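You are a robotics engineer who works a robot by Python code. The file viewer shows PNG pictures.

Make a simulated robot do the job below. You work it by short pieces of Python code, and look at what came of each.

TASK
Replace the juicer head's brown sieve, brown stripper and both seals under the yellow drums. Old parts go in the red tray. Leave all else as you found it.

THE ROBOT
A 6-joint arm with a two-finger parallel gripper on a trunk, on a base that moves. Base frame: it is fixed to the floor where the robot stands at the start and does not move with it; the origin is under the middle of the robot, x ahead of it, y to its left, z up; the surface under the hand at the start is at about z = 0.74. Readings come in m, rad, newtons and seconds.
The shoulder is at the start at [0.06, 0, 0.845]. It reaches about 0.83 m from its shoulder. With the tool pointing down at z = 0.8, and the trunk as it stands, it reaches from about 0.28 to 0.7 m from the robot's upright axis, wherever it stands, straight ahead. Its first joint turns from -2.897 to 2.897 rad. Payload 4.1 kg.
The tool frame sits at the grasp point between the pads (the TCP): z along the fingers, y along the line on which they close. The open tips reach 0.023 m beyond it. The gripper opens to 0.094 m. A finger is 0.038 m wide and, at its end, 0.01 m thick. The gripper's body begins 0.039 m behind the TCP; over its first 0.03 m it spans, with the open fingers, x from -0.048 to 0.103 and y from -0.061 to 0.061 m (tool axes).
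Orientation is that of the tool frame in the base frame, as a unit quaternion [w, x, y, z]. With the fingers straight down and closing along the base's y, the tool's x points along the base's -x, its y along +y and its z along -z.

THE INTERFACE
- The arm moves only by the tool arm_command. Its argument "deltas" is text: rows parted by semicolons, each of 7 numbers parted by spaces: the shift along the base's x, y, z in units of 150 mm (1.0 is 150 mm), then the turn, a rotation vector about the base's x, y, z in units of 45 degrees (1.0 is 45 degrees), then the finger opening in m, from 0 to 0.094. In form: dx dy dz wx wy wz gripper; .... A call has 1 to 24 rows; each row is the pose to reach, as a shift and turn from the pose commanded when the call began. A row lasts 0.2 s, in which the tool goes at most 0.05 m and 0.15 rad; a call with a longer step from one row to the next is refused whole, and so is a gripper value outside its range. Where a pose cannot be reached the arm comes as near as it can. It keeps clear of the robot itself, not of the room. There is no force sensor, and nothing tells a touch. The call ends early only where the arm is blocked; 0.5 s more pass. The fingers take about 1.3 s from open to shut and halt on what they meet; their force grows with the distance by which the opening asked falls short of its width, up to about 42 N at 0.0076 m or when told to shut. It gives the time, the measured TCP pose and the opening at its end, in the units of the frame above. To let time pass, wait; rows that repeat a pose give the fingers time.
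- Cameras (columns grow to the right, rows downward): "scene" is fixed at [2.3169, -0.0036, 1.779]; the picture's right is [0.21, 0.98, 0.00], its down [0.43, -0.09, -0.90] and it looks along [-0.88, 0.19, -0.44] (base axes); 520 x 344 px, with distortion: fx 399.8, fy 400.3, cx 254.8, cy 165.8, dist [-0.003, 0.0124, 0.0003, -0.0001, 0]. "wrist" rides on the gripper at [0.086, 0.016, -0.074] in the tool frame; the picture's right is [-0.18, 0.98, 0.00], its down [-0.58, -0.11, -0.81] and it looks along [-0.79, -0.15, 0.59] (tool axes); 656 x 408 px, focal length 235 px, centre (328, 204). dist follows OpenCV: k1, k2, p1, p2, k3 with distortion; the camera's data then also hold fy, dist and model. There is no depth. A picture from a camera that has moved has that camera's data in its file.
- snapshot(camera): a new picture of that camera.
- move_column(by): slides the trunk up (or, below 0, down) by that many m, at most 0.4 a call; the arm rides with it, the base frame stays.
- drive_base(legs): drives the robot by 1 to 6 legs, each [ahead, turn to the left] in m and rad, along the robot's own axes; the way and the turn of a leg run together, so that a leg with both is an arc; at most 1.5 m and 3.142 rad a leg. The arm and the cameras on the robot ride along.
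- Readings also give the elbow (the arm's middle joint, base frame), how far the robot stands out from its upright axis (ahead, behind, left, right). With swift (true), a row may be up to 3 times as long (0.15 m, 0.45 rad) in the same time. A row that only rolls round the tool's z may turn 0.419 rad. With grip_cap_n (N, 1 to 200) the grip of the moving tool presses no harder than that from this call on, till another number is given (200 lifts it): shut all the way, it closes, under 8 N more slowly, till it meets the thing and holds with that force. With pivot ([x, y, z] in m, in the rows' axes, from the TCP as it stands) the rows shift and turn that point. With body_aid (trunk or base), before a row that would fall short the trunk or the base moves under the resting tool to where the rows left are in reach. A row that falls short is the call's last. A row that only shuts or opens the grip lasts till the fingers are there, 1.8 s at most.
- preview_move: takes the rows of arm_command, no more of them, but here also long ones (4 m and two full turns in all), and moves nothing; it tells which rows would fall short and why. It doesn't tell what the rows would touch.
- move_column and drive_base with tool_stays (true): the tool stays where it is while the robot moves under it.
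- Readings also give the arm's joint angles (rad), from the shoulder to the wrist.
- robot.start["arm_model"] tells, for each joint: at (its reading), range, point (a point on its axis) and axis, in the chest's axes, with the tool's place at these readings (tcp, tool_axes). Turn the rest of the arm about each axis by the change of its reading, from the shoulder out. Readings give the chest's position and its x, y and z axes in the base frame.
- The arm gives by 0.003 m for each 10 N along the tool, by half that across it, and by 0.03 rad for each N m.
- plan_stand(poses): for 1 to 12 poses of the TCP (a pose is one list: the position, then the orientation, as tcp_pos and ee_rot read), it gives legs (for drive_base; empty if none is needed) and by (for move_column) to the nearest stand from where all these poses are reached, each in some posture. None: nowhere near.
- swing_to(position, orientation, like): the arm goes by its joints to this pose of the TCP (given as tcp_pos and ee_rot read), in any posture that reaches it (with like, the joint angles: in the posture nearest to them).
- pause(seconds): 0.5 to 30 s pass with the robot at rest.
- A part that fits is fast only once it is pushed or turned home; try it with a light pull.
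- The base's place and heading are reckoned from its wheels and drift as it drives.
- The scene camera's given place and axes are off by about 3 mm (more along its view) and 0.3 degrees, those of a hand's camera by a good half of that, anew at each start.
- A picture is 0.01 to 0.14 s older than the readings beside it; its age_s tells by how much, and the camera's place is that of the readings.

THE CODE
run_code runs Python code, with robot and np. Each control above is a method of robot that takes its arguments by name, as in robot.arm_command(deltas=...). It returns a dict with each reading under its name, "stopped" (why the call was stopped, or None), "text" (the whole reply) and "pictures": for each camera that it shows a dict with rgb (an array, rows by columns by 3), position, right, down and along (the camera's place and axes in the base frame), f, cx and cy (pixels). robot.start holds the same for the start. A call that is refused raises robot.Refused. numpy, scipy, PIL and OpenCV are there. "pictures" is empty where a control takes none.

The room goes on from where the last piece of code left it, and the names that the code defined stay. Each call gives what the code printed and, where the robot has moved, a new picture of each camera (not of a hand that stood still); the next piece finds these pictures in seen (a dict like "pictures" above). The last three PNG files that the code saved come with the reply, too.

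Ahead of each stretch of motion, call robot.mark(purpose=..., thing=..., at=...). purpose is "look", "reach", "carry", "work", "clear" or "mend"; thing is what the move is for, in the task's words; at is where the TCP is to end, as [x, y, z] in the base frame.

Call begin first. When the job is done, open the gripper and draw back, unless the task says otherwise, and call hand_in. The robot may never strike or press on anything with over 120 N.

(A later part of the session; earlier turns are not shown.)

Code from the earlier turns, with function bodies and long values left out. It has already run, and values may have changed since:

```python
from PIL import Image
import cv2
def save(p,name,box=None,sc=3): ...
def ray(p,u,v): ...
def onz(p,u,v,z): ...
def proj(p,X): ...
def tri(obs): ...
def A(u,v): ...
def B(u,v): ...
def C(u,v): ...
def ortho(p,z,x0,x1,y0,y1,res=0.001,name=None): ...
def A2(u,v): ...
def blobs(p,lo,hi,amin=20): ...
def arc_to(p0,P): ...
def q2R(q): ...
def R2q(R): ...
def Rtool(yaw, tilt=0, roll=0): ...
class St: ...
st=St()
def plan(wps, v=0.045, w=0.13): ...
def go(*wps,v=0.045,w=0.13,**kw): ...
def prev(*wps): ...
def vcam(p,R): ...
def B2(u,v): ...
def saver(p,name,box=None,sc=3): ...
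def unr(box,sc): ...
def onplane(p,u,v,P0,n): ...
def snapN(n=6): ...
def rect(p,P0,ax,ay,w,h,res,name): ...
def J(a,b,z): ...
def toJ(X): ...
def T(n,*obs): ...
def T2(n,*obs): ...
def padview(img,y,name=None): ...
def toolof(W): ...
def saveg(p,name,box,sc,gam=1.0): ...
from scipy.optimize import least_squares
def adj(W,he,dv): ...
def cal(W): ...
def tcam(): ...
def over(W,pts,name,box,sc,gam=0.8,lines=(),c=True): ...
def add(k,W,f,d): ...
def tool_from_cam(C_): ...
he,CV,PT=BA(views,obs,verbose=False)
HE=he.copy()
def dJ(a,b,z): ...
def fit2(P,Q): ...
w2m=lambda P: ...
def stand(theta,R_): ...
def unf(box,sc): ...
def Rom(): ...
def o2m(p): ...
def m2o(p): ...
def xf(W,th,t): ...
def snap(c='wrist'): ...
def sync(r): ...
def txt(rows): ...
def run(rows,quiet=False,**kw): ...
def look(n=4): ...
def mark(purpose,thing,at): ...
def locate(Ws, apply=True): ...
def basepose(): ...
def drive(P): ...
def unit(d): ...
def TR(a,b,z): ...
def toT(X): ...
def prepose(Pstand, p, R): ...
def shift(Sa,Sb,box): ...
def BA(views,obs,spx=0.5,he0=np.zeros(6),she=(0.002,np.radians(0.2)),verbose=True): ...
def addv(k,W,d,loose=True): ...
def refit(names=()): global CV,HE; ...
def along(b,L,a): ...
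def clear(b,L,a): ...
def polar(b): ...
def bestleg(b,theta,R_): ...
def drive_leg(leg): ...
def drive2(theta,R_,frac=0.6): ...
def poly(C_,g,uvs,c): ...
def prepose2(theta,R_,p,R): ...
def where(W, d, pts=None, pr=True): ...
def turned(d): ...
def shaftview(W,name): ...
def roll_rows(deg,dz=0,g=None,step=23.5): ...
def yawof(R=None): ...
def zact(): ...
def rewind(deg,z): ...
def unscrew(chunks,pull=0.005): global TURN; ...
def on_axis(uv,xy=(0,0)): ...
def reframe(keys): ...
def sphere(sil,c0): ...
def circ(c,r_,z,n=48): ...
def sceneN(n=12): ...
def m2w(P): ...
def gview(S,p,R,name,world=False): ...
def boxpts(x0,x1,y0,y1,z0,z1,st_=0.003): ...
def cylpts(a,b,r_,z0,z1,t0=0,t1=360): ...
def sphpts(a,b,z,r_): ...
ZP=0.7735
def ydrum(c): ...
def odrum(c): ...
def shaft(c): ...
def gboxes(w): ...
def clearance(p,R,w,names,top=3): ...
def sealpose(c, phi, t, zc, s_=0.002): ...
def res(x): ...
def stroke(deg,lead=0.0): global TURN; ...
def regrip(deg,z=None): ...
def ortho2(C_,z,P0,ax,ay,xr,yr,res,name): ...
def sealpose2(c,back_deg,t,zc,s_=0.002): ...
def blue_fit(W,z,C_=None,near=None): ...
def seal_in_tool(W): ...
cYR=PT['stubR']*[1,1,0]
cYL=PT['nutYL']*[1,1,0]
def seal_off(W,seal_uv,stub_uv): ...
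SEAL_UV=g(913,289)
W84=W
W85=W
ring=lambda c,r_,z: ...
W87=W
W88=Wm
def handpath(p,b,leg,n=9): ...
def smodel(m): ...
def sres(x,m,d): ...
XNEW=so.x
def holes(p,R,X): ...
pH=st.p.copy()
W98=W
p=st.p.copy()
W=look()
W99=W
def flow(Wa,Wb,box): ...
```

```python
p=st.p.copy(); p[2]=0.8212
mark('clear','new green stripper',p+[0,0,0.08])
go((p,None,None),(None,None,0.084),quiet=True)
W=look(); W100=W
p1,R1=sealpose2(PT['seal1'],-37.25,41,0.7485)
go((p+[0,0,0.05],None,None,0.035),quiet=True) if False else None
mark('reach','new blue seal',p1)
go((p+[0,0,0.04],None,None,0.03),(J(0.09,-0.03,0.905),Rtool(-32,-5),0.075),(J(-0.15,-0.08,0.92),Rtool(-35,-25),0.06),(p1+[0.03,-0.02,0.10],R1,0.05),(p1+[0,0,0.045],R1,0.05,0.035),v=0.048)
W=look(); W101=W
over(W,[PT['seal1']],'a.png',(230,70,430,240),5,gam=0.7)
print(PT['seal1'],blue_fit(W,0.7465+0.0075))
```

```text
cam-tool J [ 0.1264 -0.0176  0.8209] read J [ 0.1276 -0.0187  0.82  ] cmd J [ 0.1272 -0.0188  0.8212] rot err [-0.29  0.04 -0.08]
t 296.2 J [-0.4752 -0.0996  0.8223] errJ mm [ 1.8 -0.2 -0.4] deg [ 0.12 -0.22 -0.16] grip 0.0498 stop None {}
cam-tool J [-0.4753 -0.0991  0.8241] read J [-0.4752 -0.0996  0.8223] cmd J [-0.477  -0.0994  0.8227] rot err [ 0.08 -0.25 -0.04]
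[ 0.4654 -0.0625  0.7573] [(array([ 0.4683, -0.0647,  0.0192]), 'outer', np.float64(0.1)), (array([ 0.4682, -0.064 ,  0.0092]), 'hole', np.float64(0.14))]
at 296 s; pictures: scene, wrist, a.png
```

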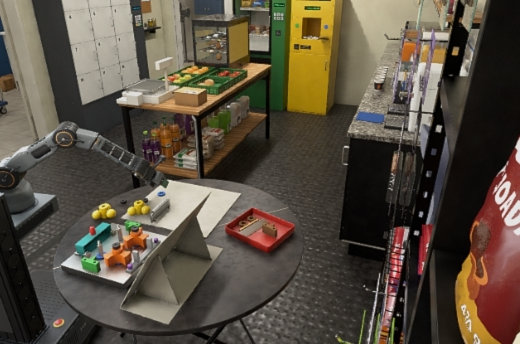

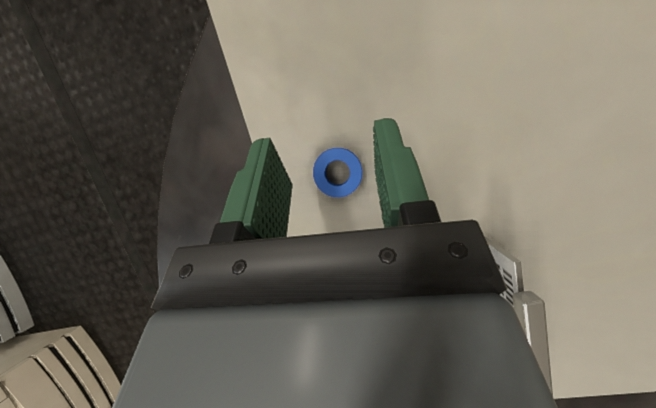

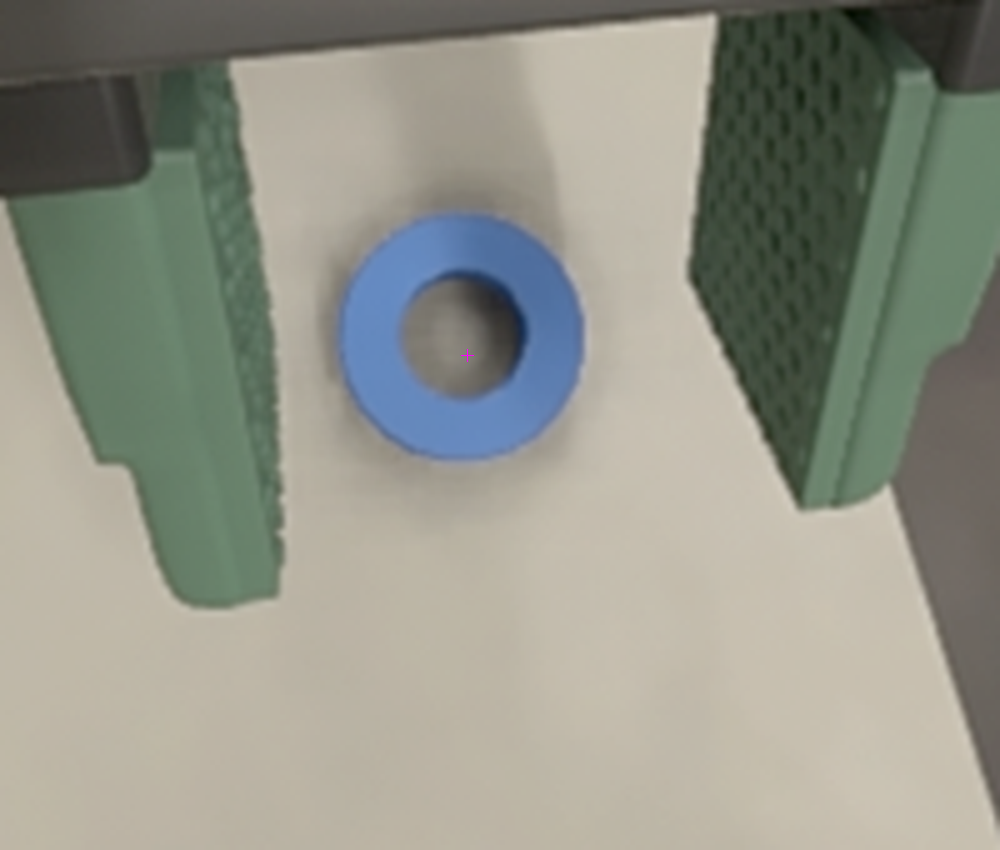

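```python
err=((toolof(W)[0]+W['tcp'])/2-st.p)*[1,1,0]
p1,R1=sealpose2(np.array([0.4683,-0.0647])-0.7*err[:2],-37.25,41,0.7486)
mark('reach','new blue seal',p1)
go((p1+[0,0,0.012],None,0.047,0.025),(p1,None,None,0.01))
go((None,None,0.0))
W=look(); W102=W
over(W,[],'a.png',(270,120,390,230),8,gam=0.7)
over(W84,[],'b.png',(270,120,390,230),8,gam=0.7)
print(SEAL_UV)
```

```text
t 297.4 J [-0.4738 -0.0996  0.778 ] errJ mm [0.8 0.3 0.2] deg [ 0.12 -0.22 -0.16] grip 0.0472 stop None {}
t 298.4 J [-0.4736 -0.0998  0.778 ] errJ mm [1.  0.1 0.2] deg [ 0.04 -0.23  0.01] grip 0.0356 stop None {}
cam-tool J [-0.475  -0.1     0.7781] read J [-0.4736 -0.0998  0.778 ] cmd J [-0.4746 -0.0999  0.7778] rot err [ 0.03 -0.26  0.03]
(331.25, 177.25)
at 298 s; pictures: scene, wrist, a.png, b.png
```

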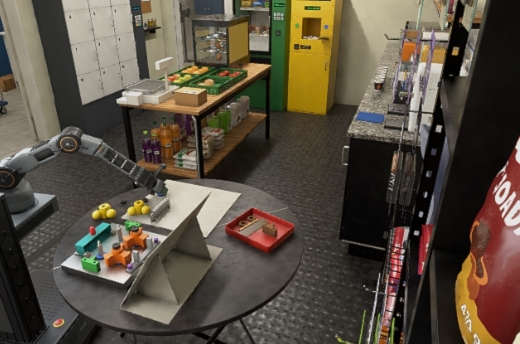

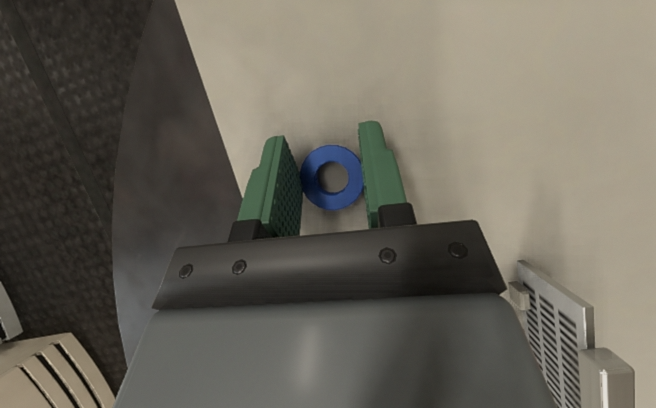

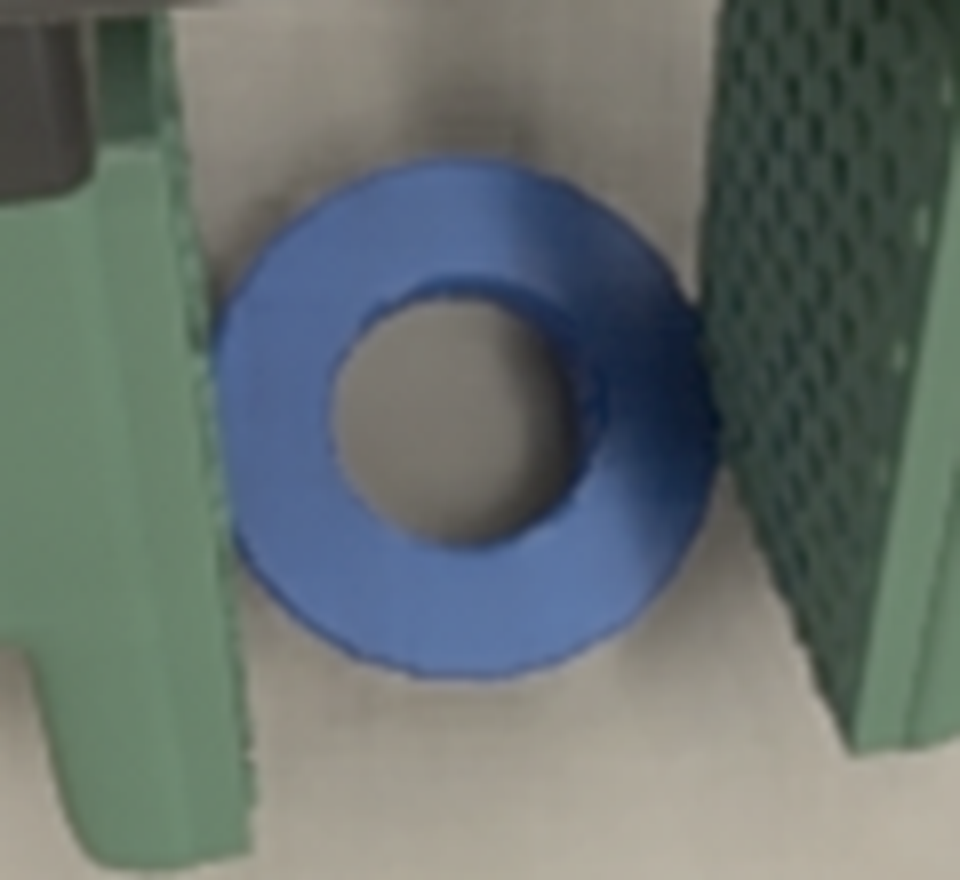

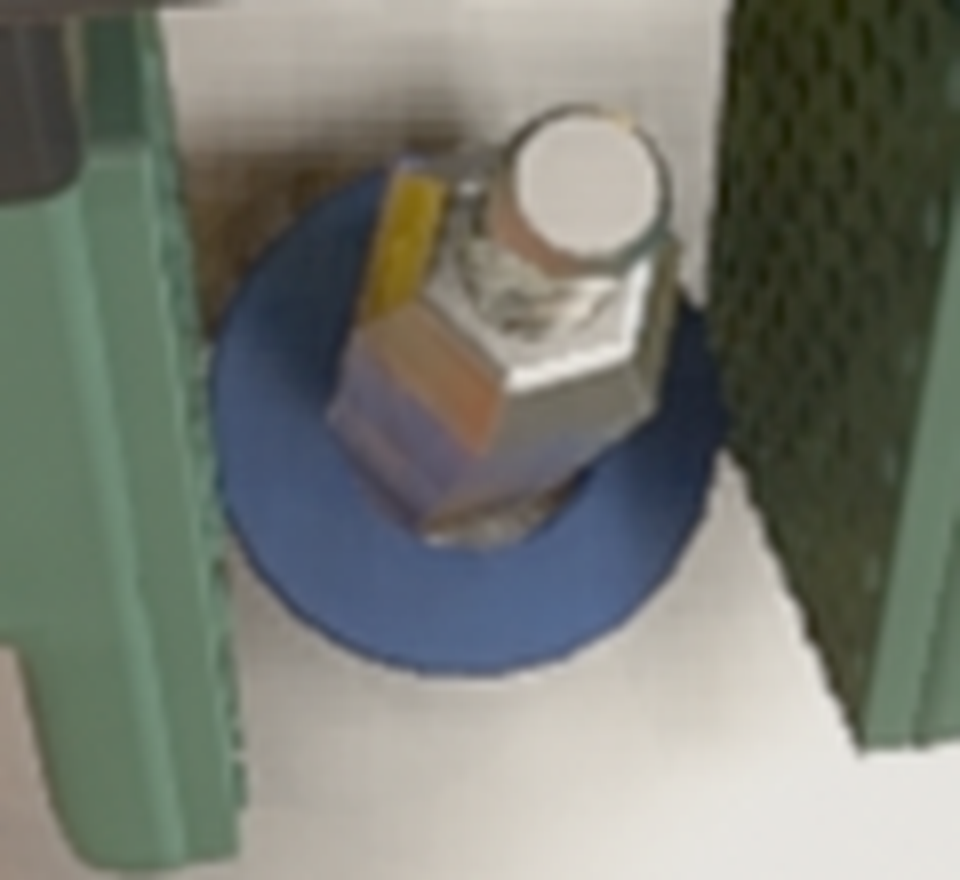

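```python
pL2,RL=sealpose(cYL,-7,41,ZP+0.002)
mark('carry','new blue seal',pL2)
ph=pL2.copy(); ph[2]=0.887
go((p1+[0,0,0.03],None,None,0.025),(p1+[0.04,-0.015,0.11],None,None),(ph+[-0.04,0.02,0.022],RL,None),(ph+[0,0,0.01],RL,None,0.03),(ph,RL,None,0.012),v=0.048)
W=look(); W103=W
over(W,[PT['stubL']],'a.png',(270,120,390,230),8,gam=0.7)
over(W,[PT[n] for n in ['nutOL','gfar','gnear','trBL','trFL','plFL','plBL','nutOR','drumL']],'b.png',(0,0,656,408),2,gam=0.7)
```

```text
t 301.6 J [-0.0576 -0.0311  0.8871] errJ mm [ 2.  -0.6  0.1] deg [ 0.12 -0.22 -0.16] grip 0.0356 stop None {}
cam-tool J [-0.0583 -0.0318  0.8872] read J [-0.0576 -0.0311  0.8871] cmd J [-0.0597 -0.0305  0.887 ] rot err [-0.07 -0.25 -0.09]
at 302 s; pictures: scene, wrist, a.png, b.png
```

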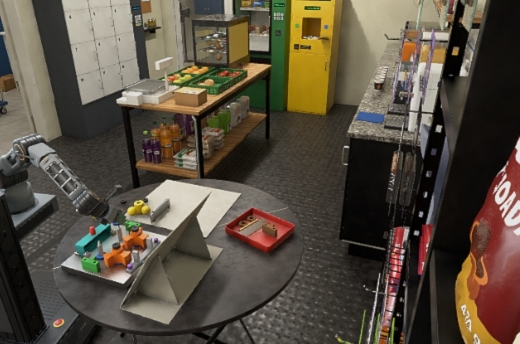

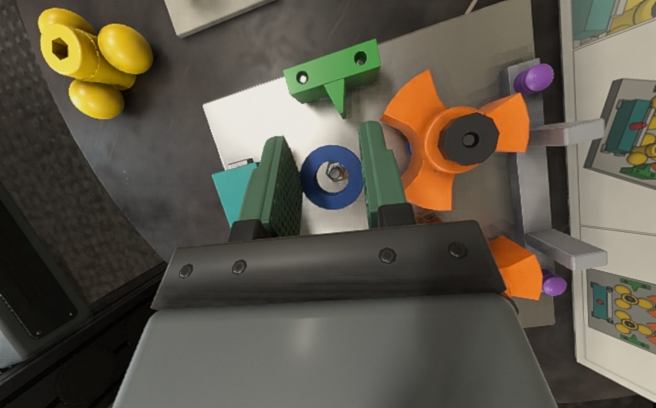

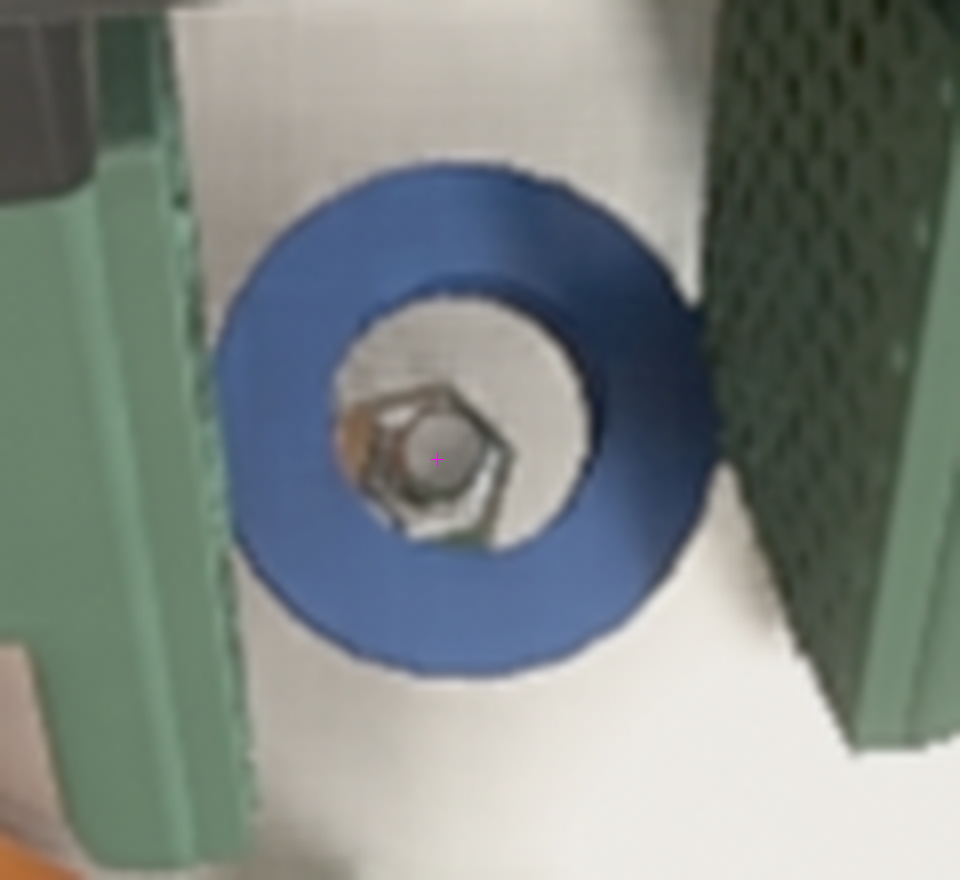

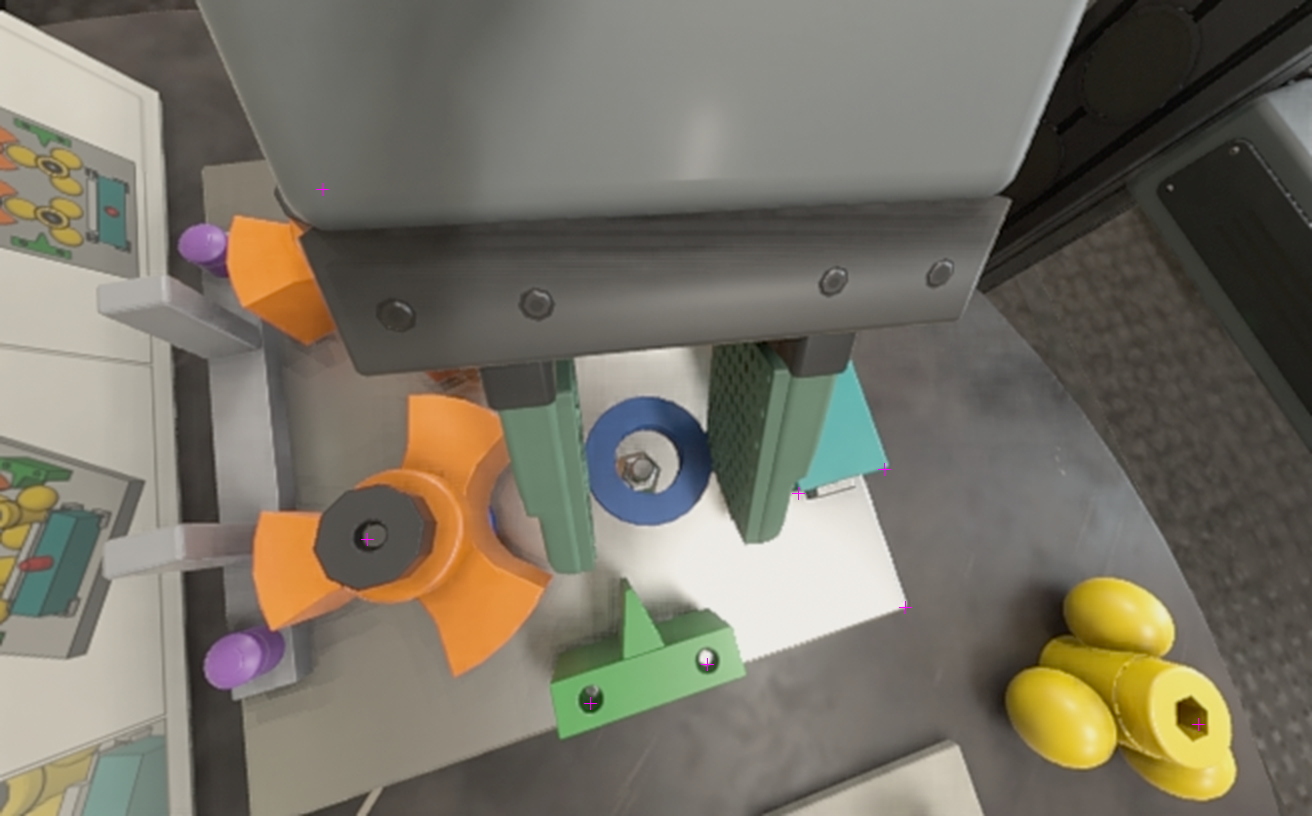

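```python
ua=unr((270,120,390,230),8)
SEAL_UV=ua(467,414); print(SEAL_UV)
d=seal_off(W,SEAL_UV,ua(445,450))
p=st.p+d*1.1; p[2]=0.8675
go((p+[0,0,0.012],None,None,0.008),(p,None,None,0.01))
W=look(); W104=W
over(W,[PT['stubL']],'a.png',(270,120,390,230),8,gam=0.7)
```

```text
(331.125, 177.75)
stub - seal (J mm) [-1.   0.6]
t 302.7 J [-0.0593 -0.0306  0.8682] errJ mm [ 1.5 -0.7  0.7] deg [ 0.02 -0.18 -0.12] grip 0.0356 stop None {}
cam-tool J [-0.0599 -0.0306  0.8698] read J [-0.0593 -0.0306  0.8682] cmd J [-0.0608 -0.0299  0.8675] rot err [ 0.02 -0.18 -0.07]
at 303 s; pictures: scene, wrist, a.png
```

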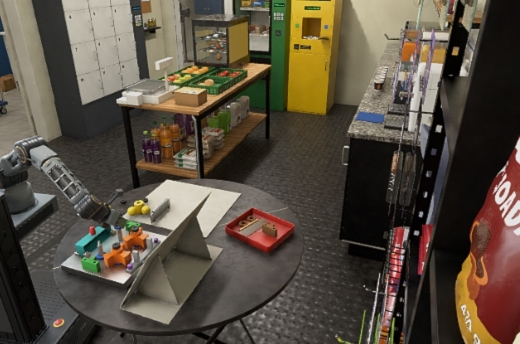

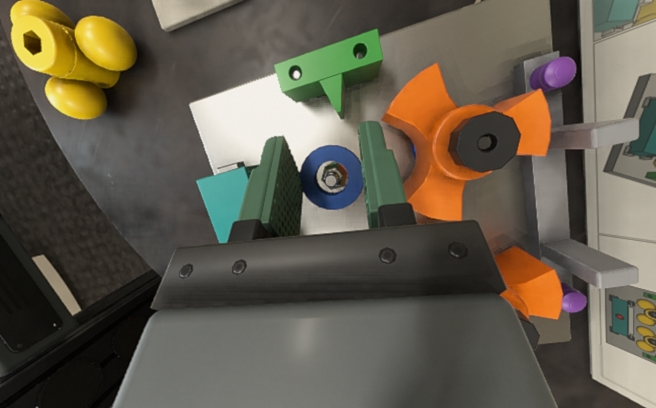

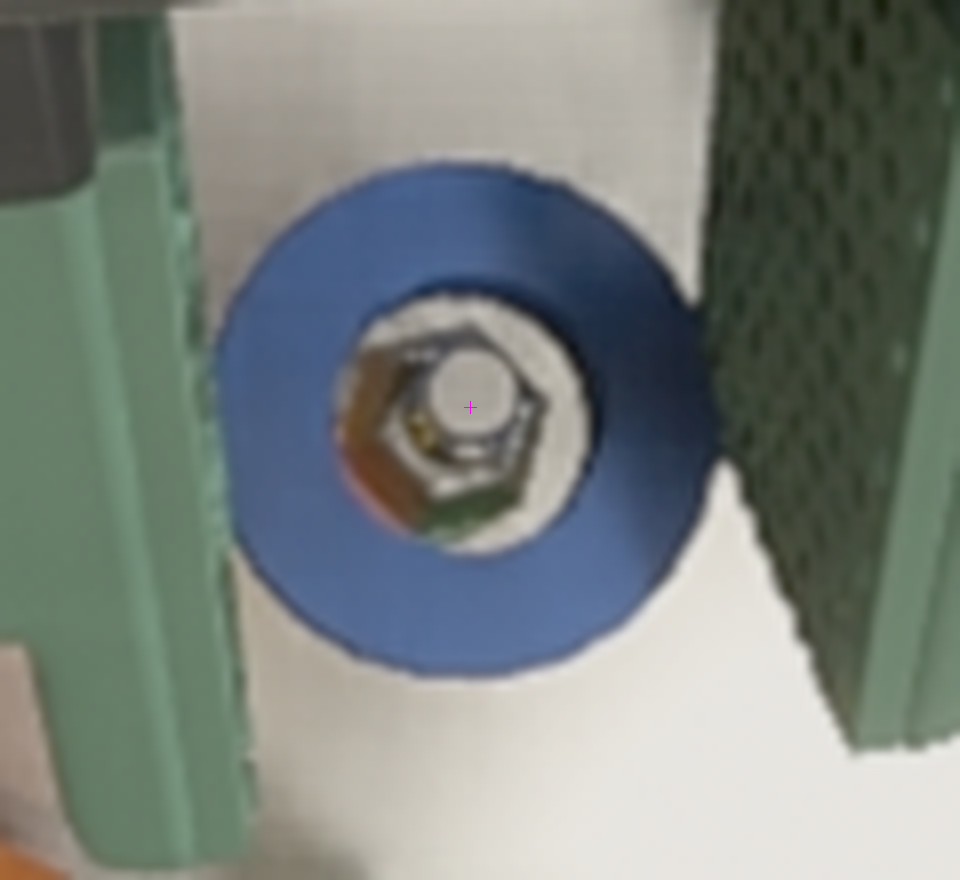

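```python
p=st.p.copy()
r=go((np.r_[p[:2],0.845],None,None),v=0.012)
if o2m(r['tcp_pos'])[2]-st.p[2]<0.003:
    mark('work','new blue seal',np.r_[p[:2],0.804])
    r=go((np.r_[p[:2],0.808],None,None,0.018),(np.r_[p[:2],0.8000],None,None,0.005))
W=look(); W105=W
over(W,[PT['stubL']],'a.png',(200,40,460,260),4,gam=0.6)
```

```text
t 303.5 J [-0.0594 -0.0304  0.8454] errJ mm [ 1.4 -0.5  0.4] deg [-0.13 -0.28 -0.06] grip 0.0355 stop None {}
t 304.7 J [-0.0618 -0.0303  0.8026] errJ mm [-1.  -0.4  2.6] deg [-0.03 -0.32 -0.1 ] grip 0.034 stop None {}
cam-tool J [-0.0621 -0.0309  0.8041] read J [-0.0618 -0.0303  0.8026] cmd J [-0.0608 -0.0299  0.8   ] rot err [ 0.1  -0.25 -0.06]
at 305 s; pictures: scene, wrist, a.png
```

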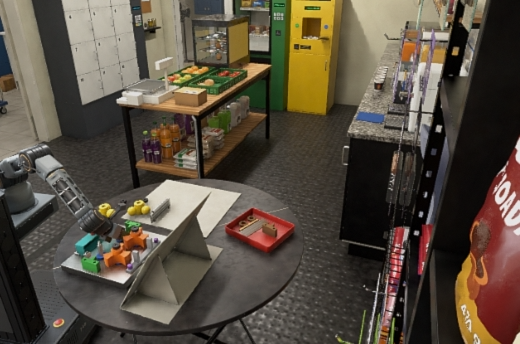

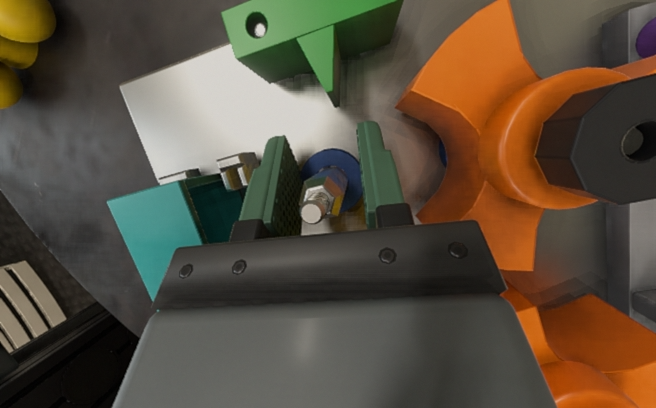

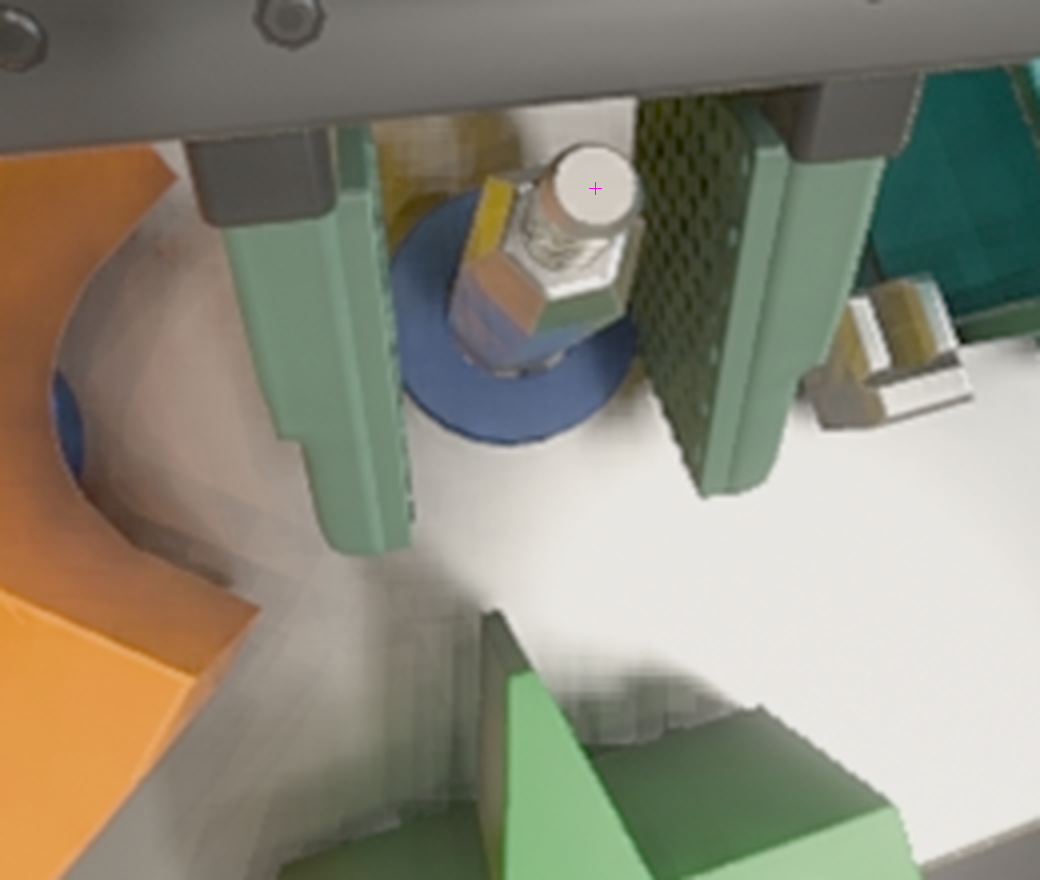

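```python
over(W,[],'a.png',(270,120,390,230),8,gam=0.6,lines=[ring(cYL,0.019,ZP+0.0075),ring(cYL,0.0099,ZP+0.0075)])
over(W87,[],'b.png',(270,120,390,230),8,gam=0.6,lines=[ring(cYL,0.019,ZP+0.0075)])
over(W85,[],'c.png',(270,120,390,230),8,gam=0.6,lines=[ring(cYR,0.019,ZP+0.0075)])
```

```text
at 305 s; pictures: a.png, b.png, c.png
```

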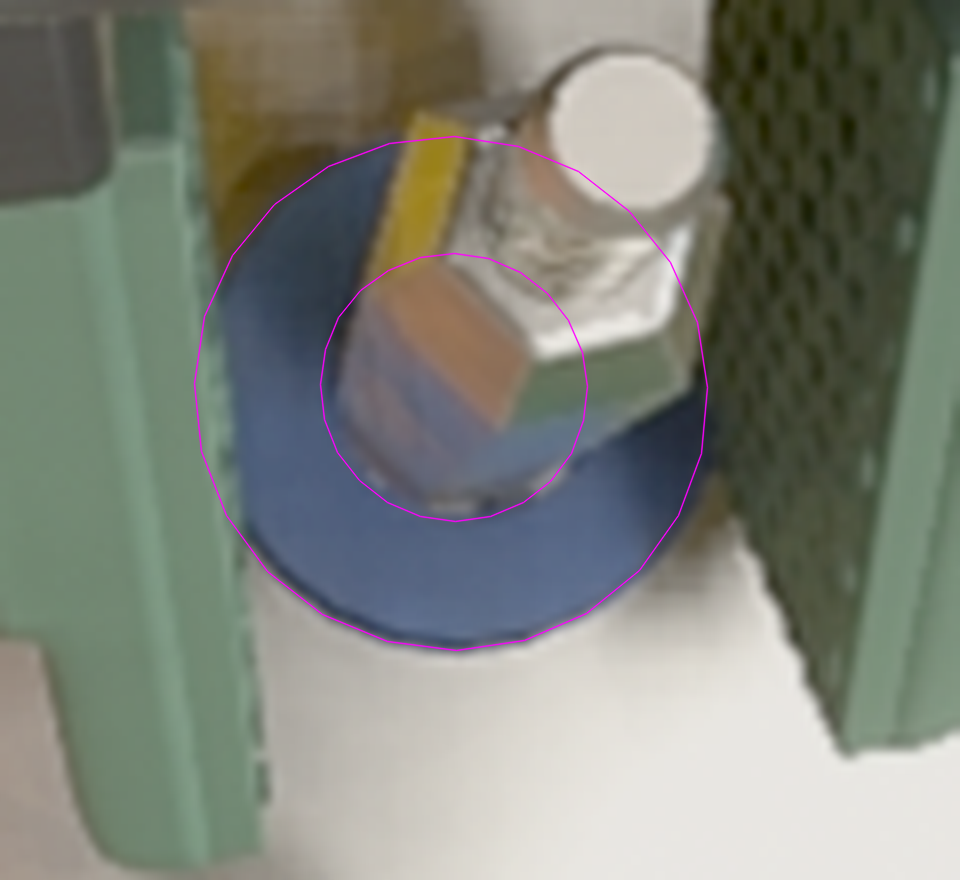

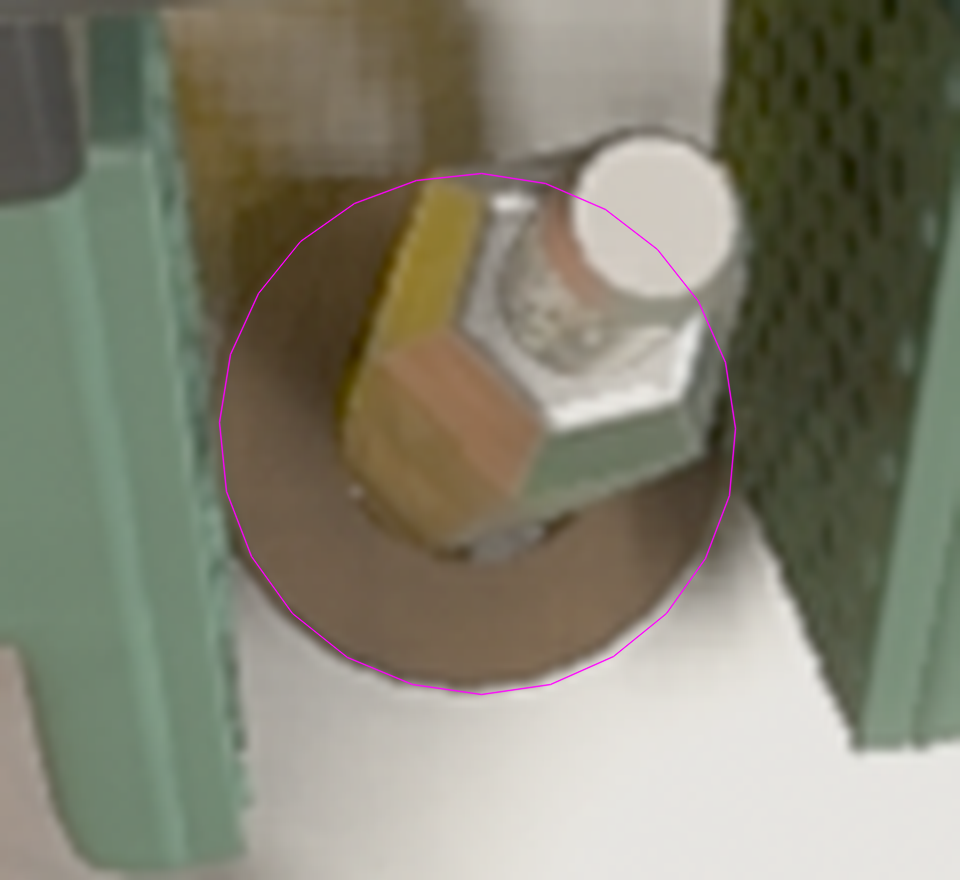

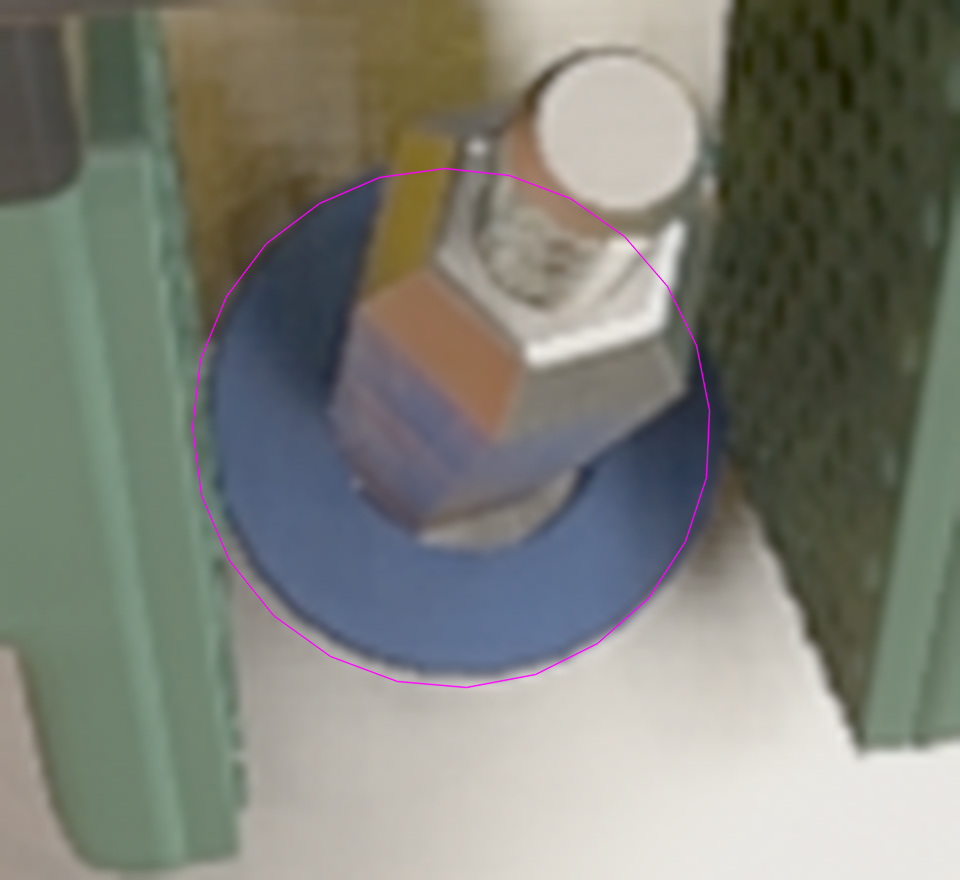

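```python
p=st.p.copy(); p[2]=0.8060
r=go((p,None,None,0.005))
W=look(); W106=W
over(W,[],'a.png',(270,120,390,230),8,gam=0.6,lines=[ring(cYL,0.019,ZP+0.0075)])
print('knob shift px',flow(W105,W106,(520,60,650,200)),'per mm',(proj(cal(W105),[PT['nutOL']-[0,0,0.001]])-proj(cal(W105),[PT['nutOL']])).round(2))
print('ref: old seal',flow(W87,W88,(520,60,650,200)))
```

```text
t 305.6 J [-0.0621 -0.0308  0.8045] errJ mm [-1.3 -1.  -1.5] deg [-0.04 -0.16  0.02] grip 0.034 stop None {}
cam-tool J [-0.0615 -0.0299  0.8049] read J [-0.0621 -0.0308  0.8045] cmd J [-0.0608 -0.0299  0.806 ] rot err [ 0.02 -0.1  -0.07]
knob shift px [-5.36  0.37] per mm [[-5.01  0.11]]
ref: old seal [-14.26   1.02]
at 306 s; pictures: scene, wrist, a.png
```

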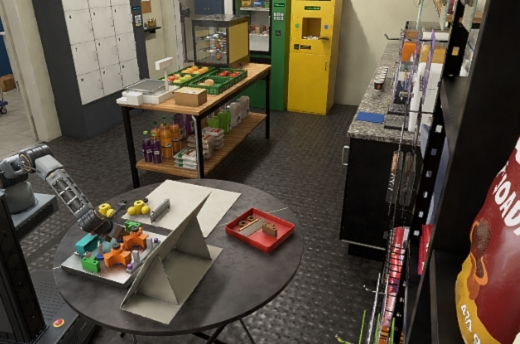

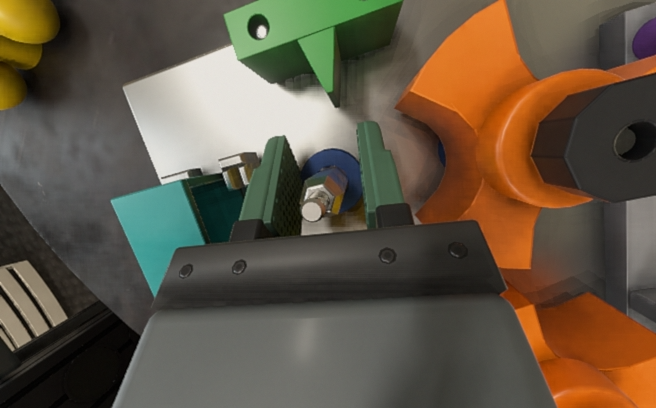

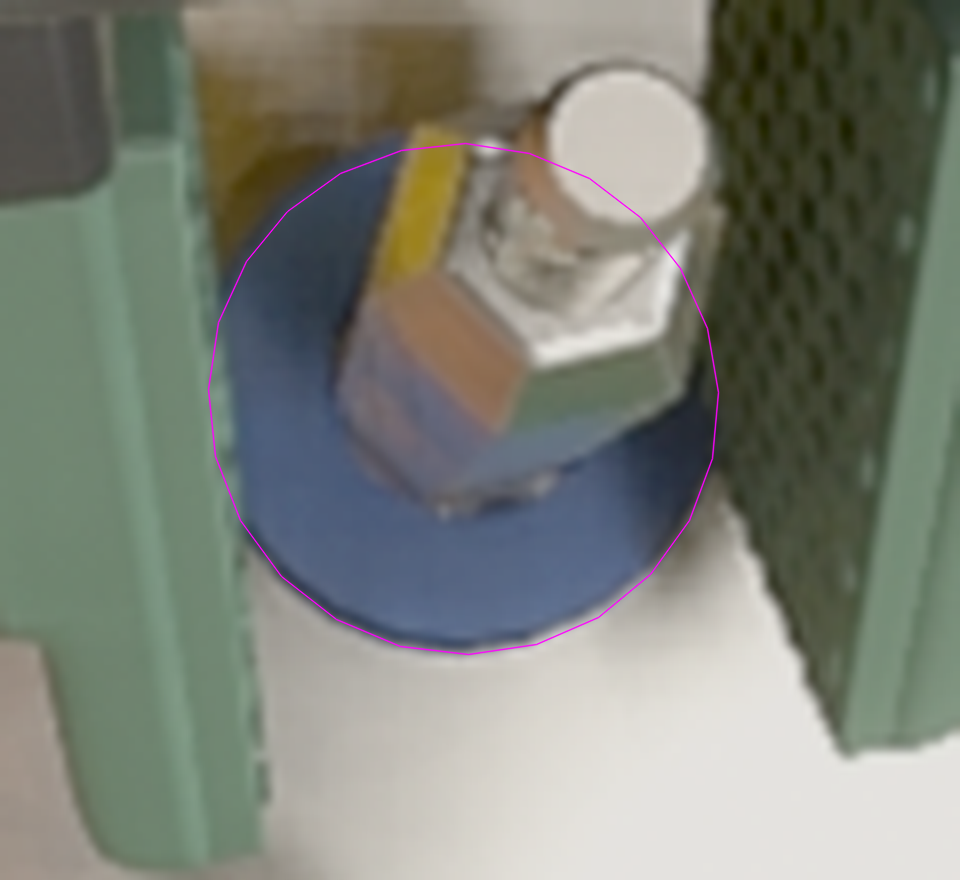

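```python
from scipy.ndimage import map_coordinates
def edge_r(W_,c,angs,r0,r1):
    im=W_['rgb'].astype(float).mean(2); out=[]
    for a in angs:
        rr=np.arange(r0,r1,0.05); vals=[]
        for da in (-3,-1.5,0,1.5,3):
            t=np.radians(a+da); vals.append(map_coordinates(im,[c[1]+rr*np.sin(t),c[0]+rr*np.cos(t)],order=1))
        v=np.mean(vals,0); lo,hi=v[:20].mean(),v[-20:].mean(); out.append(r0+(r1-r0)*(1-np.mean((v-lo)/(hi-lo))))
    return np.round(out,2)
angs=[-130,-110,-90,-70,-50]
for n,w_ in [('102 mat',W102),('103',W103),('104',W104),('105 press',W105),('106 pull',W106)]:
    print(n,edge_r(w_,(331.5,179.5),angs,26,39))
A=np.array(Image.fromarray(W105['rgb']).crop((290,135,375,225)).resize((680,720),Image.LANCZOS).rotate(180)); B=np.array(Image.fromarray(W106['rgb']).crop((290,135,375,225)).resize((680,720),Image.LANCZOS).rotate(180))
im=np.concatenate([A,B],1); im=(255*(im/255.)**0.55).astype(np.uint8); Image.fromarray(im).save('a.png')
D=np.clip(128+4*(B.astype(int)-A),0,255).astype(np.uint8); Image.fromarray(D).save('b.png')
```

```text
102 mat [25.37 35.52 35.67 37.27 37.05]
103 [34.37 34.91 34.73 35.3  34.72]
104 [34.35 34.87 34.75 35.16 34.63]
105 press [33.5  31.44 32.19 32.78 32.7 ]
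106 pull [32.82 31.47 32.22 32.84 32.76]
at 306 s; pictures: a.png, b.png
```

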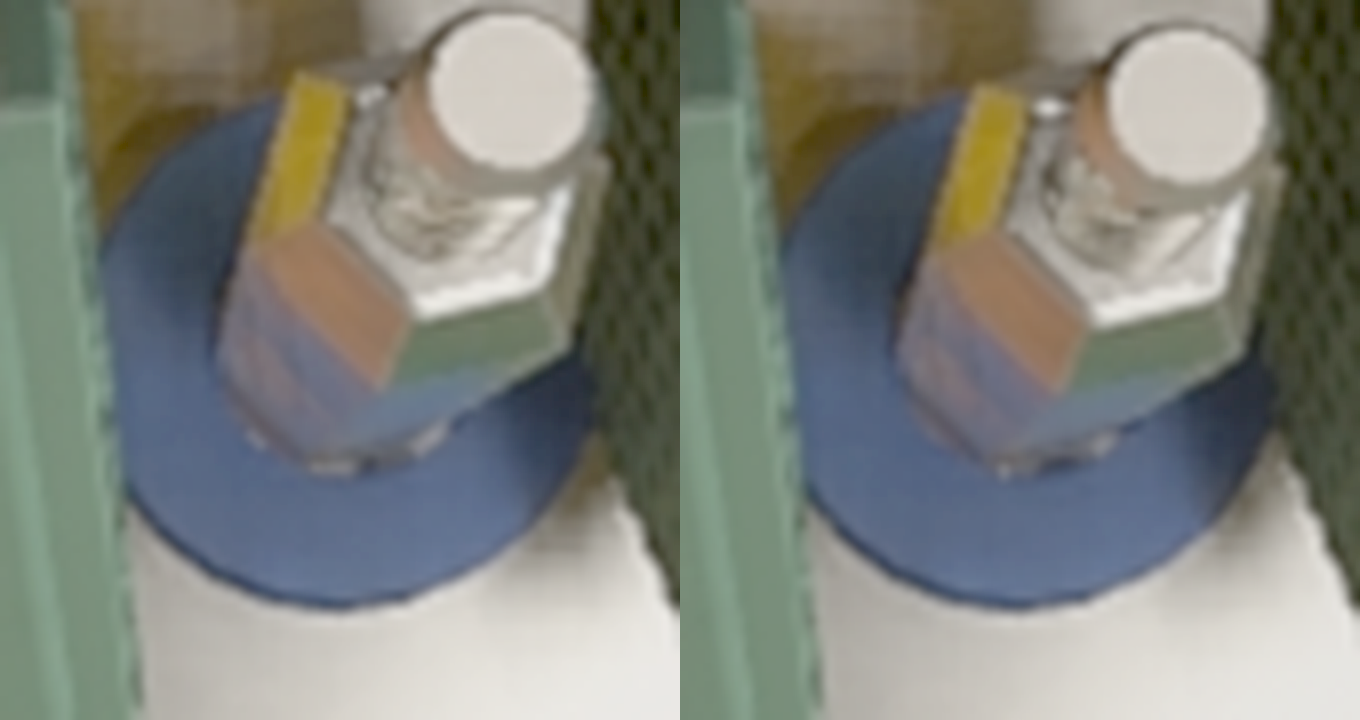

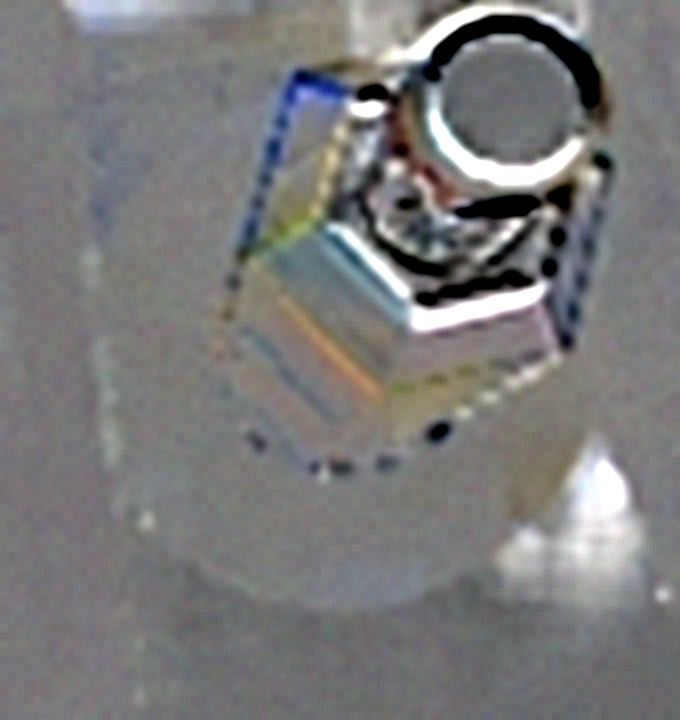

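```python
over(W87,[],'a.png',(100,0,656,330),2.4,gam=0.7)
def track(Wa,Wb,uv,guess=(0,0),win=13):
    g=lambda W_:cv2.resize(cv2.cvtColor(W_['rgb'],cv2.COLOR_RGB2GRAY),None,fx=3,fy=3,interpolation=cv2.INTER_CUBIC)
    A,B=g(Wa),g(Wb); p0=((np.array(uv,np.float32)+0.5)*3-0.5).reshape(-1,1,2); p1=(p0+np.array(guess,np.float32).reshape(-1,1,2)*3).copy()
    p1,ok,e=cv2.calcOpticalFlowPyrLK(A,B,p0,p1,winSize=(win*3,win*3),maxLevel=2,flags=cv2.OPTFLOW_USE_INITIAL_FLOW)
    return (p1.reshape(-1,2)+0.5)/3-0.5,e.ravel()
feat=[((106.5,193),0.8235),((121,78),ZP),((259,18),0.8115),((397,101),0.823),((418,212),0.823),((534,265),0.823),((308.5,202),0.8498),((640,128),0.852),((297,37),0.8115),((337,99),0.776),((217,153),0.79),((539,143),0.854)]
def relpose(Wa,Wb,feat):
    Ca=cal(Wa); P=np.array([onz(Ca,*uv,z) for uv,z in feat]); uv0=np.array([f[0] for f in feat])
    uv1,e=track(Wa,Wb,uv0,proj(cal(Wb),P)-uv0)
    so=least_squares(lambda x:np.r_[(proj(adj(Wb,HE,x),P)-uv1).ravel()],np.zeros(6),x_scale=0.001,loss='soft_l1',f_scale=0.3)
    pb=toolof(Wb)[0]+so.x[:3]; print('dJ mm',((toJ(pb)-toJ(toolof(Wa)[0]))*1000).round(2),'res',np.abs(so.fun).reshape(-1,2).max(1).round(1)); return adj(Wb,HE,so.x)
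C105=relpose(W87,W105,feat); C106=relpose(W87,W106,feat); C88=relpose(W87,W88,feat)
```

```text
dJ mm [-3.04  0.29  0.07] res [0.1 0.1 0.1 2.7 7.4 0.7 0.5 0.3 0.1 0.2 0.2 1.9]
dJ mm [-2.96  0.35  1.68] res [0.2 0.1 0.1 2.8 5.7 0.3 0.5 0.2 0.3 0.1 0.2 1.8]
dJ mm [-0.53 -0.24  3.41] res [0.1 0.  0.4 1.  0.8 0.1 0.7 0.9 1.  0.3 0.1 0.8]
at 306 s; pictures: a.png
```

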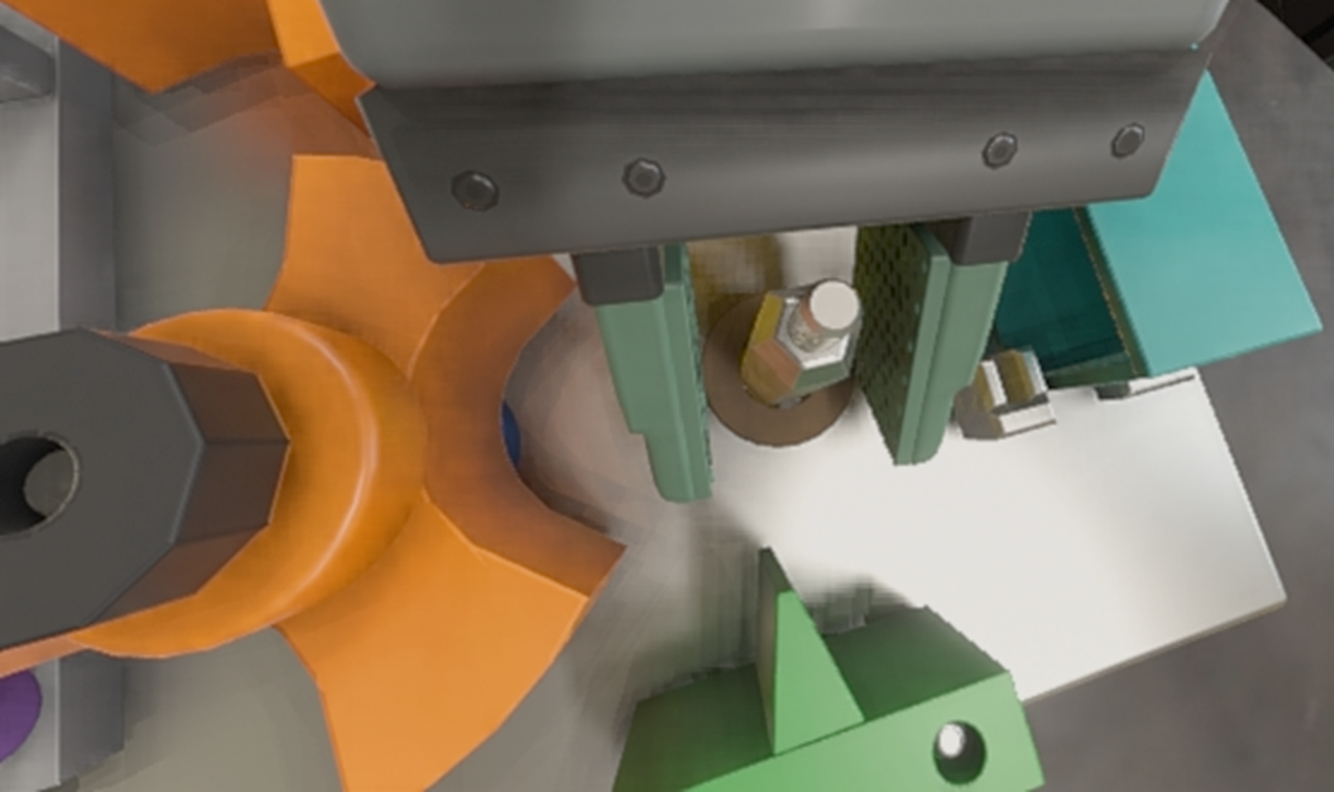

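```python
mark('mend','new blue seal',J(-0.0583,-0.0302,0.803))
p=st.p.copy(); p[2]=0.8026
go((p,None,None),(None,None,0.043),quiet=True)
go((J(-0.0583,-0.0302,0.8026),None,None),quiet=True)
Wm=look(); W107=Wm
over(Wm,[],'a.png',(270,120,390,230),8,gam=0.6,lines=[ring(cYL,0.019,ZP+0.0075)])
go((None,None,0.0))
W=look(); W108=W
over(W,[],'b.png',(270,120,390,230),8,gam=0.6,lines=[ring(cYL,0.019,ZP+0.0075)])
feat=[f for i,f in enumerate(feat) if i not in (3,4,11)]
relpose(W87,W107,feat); relpose(W87,W108,feat);
```

```text
cam-tool J [-0.06   -0.0296  0.8042] read J [-0.0593 -0.0297  0.8023] cmd J [-0.0583 -0.0302  0.8026] rot err [-0.03 -0.12 -0.14]
t 307.9 J [-0.0588 -0.03    0.8022] errJ mm [-0.5  0.2 -0.4] deg [-0.1  -0.02  0.07] grip 0.0339 stop None {}
cam-tool J [-0.0574 -0.0293  0.8041] read J [-0.0588 -0.03    0.8022] cmd J [-0.0583 -0.0302  0.8026] rot err [-0.05 -0.06 -0.03]
dJ mm [-1.56  1.07 -0.16] res [0.1 0.2 0.2 0.  0.1 0.1 0.7 0.1 0.1]
dJ mm [-0.35  1.34 -0.14] res [0.1 0.1 0.2 0.1 0.2 0.2 2.6 0.1 0.1]
at 308 s; pictures: scene, wrist, a.png, b.png
```

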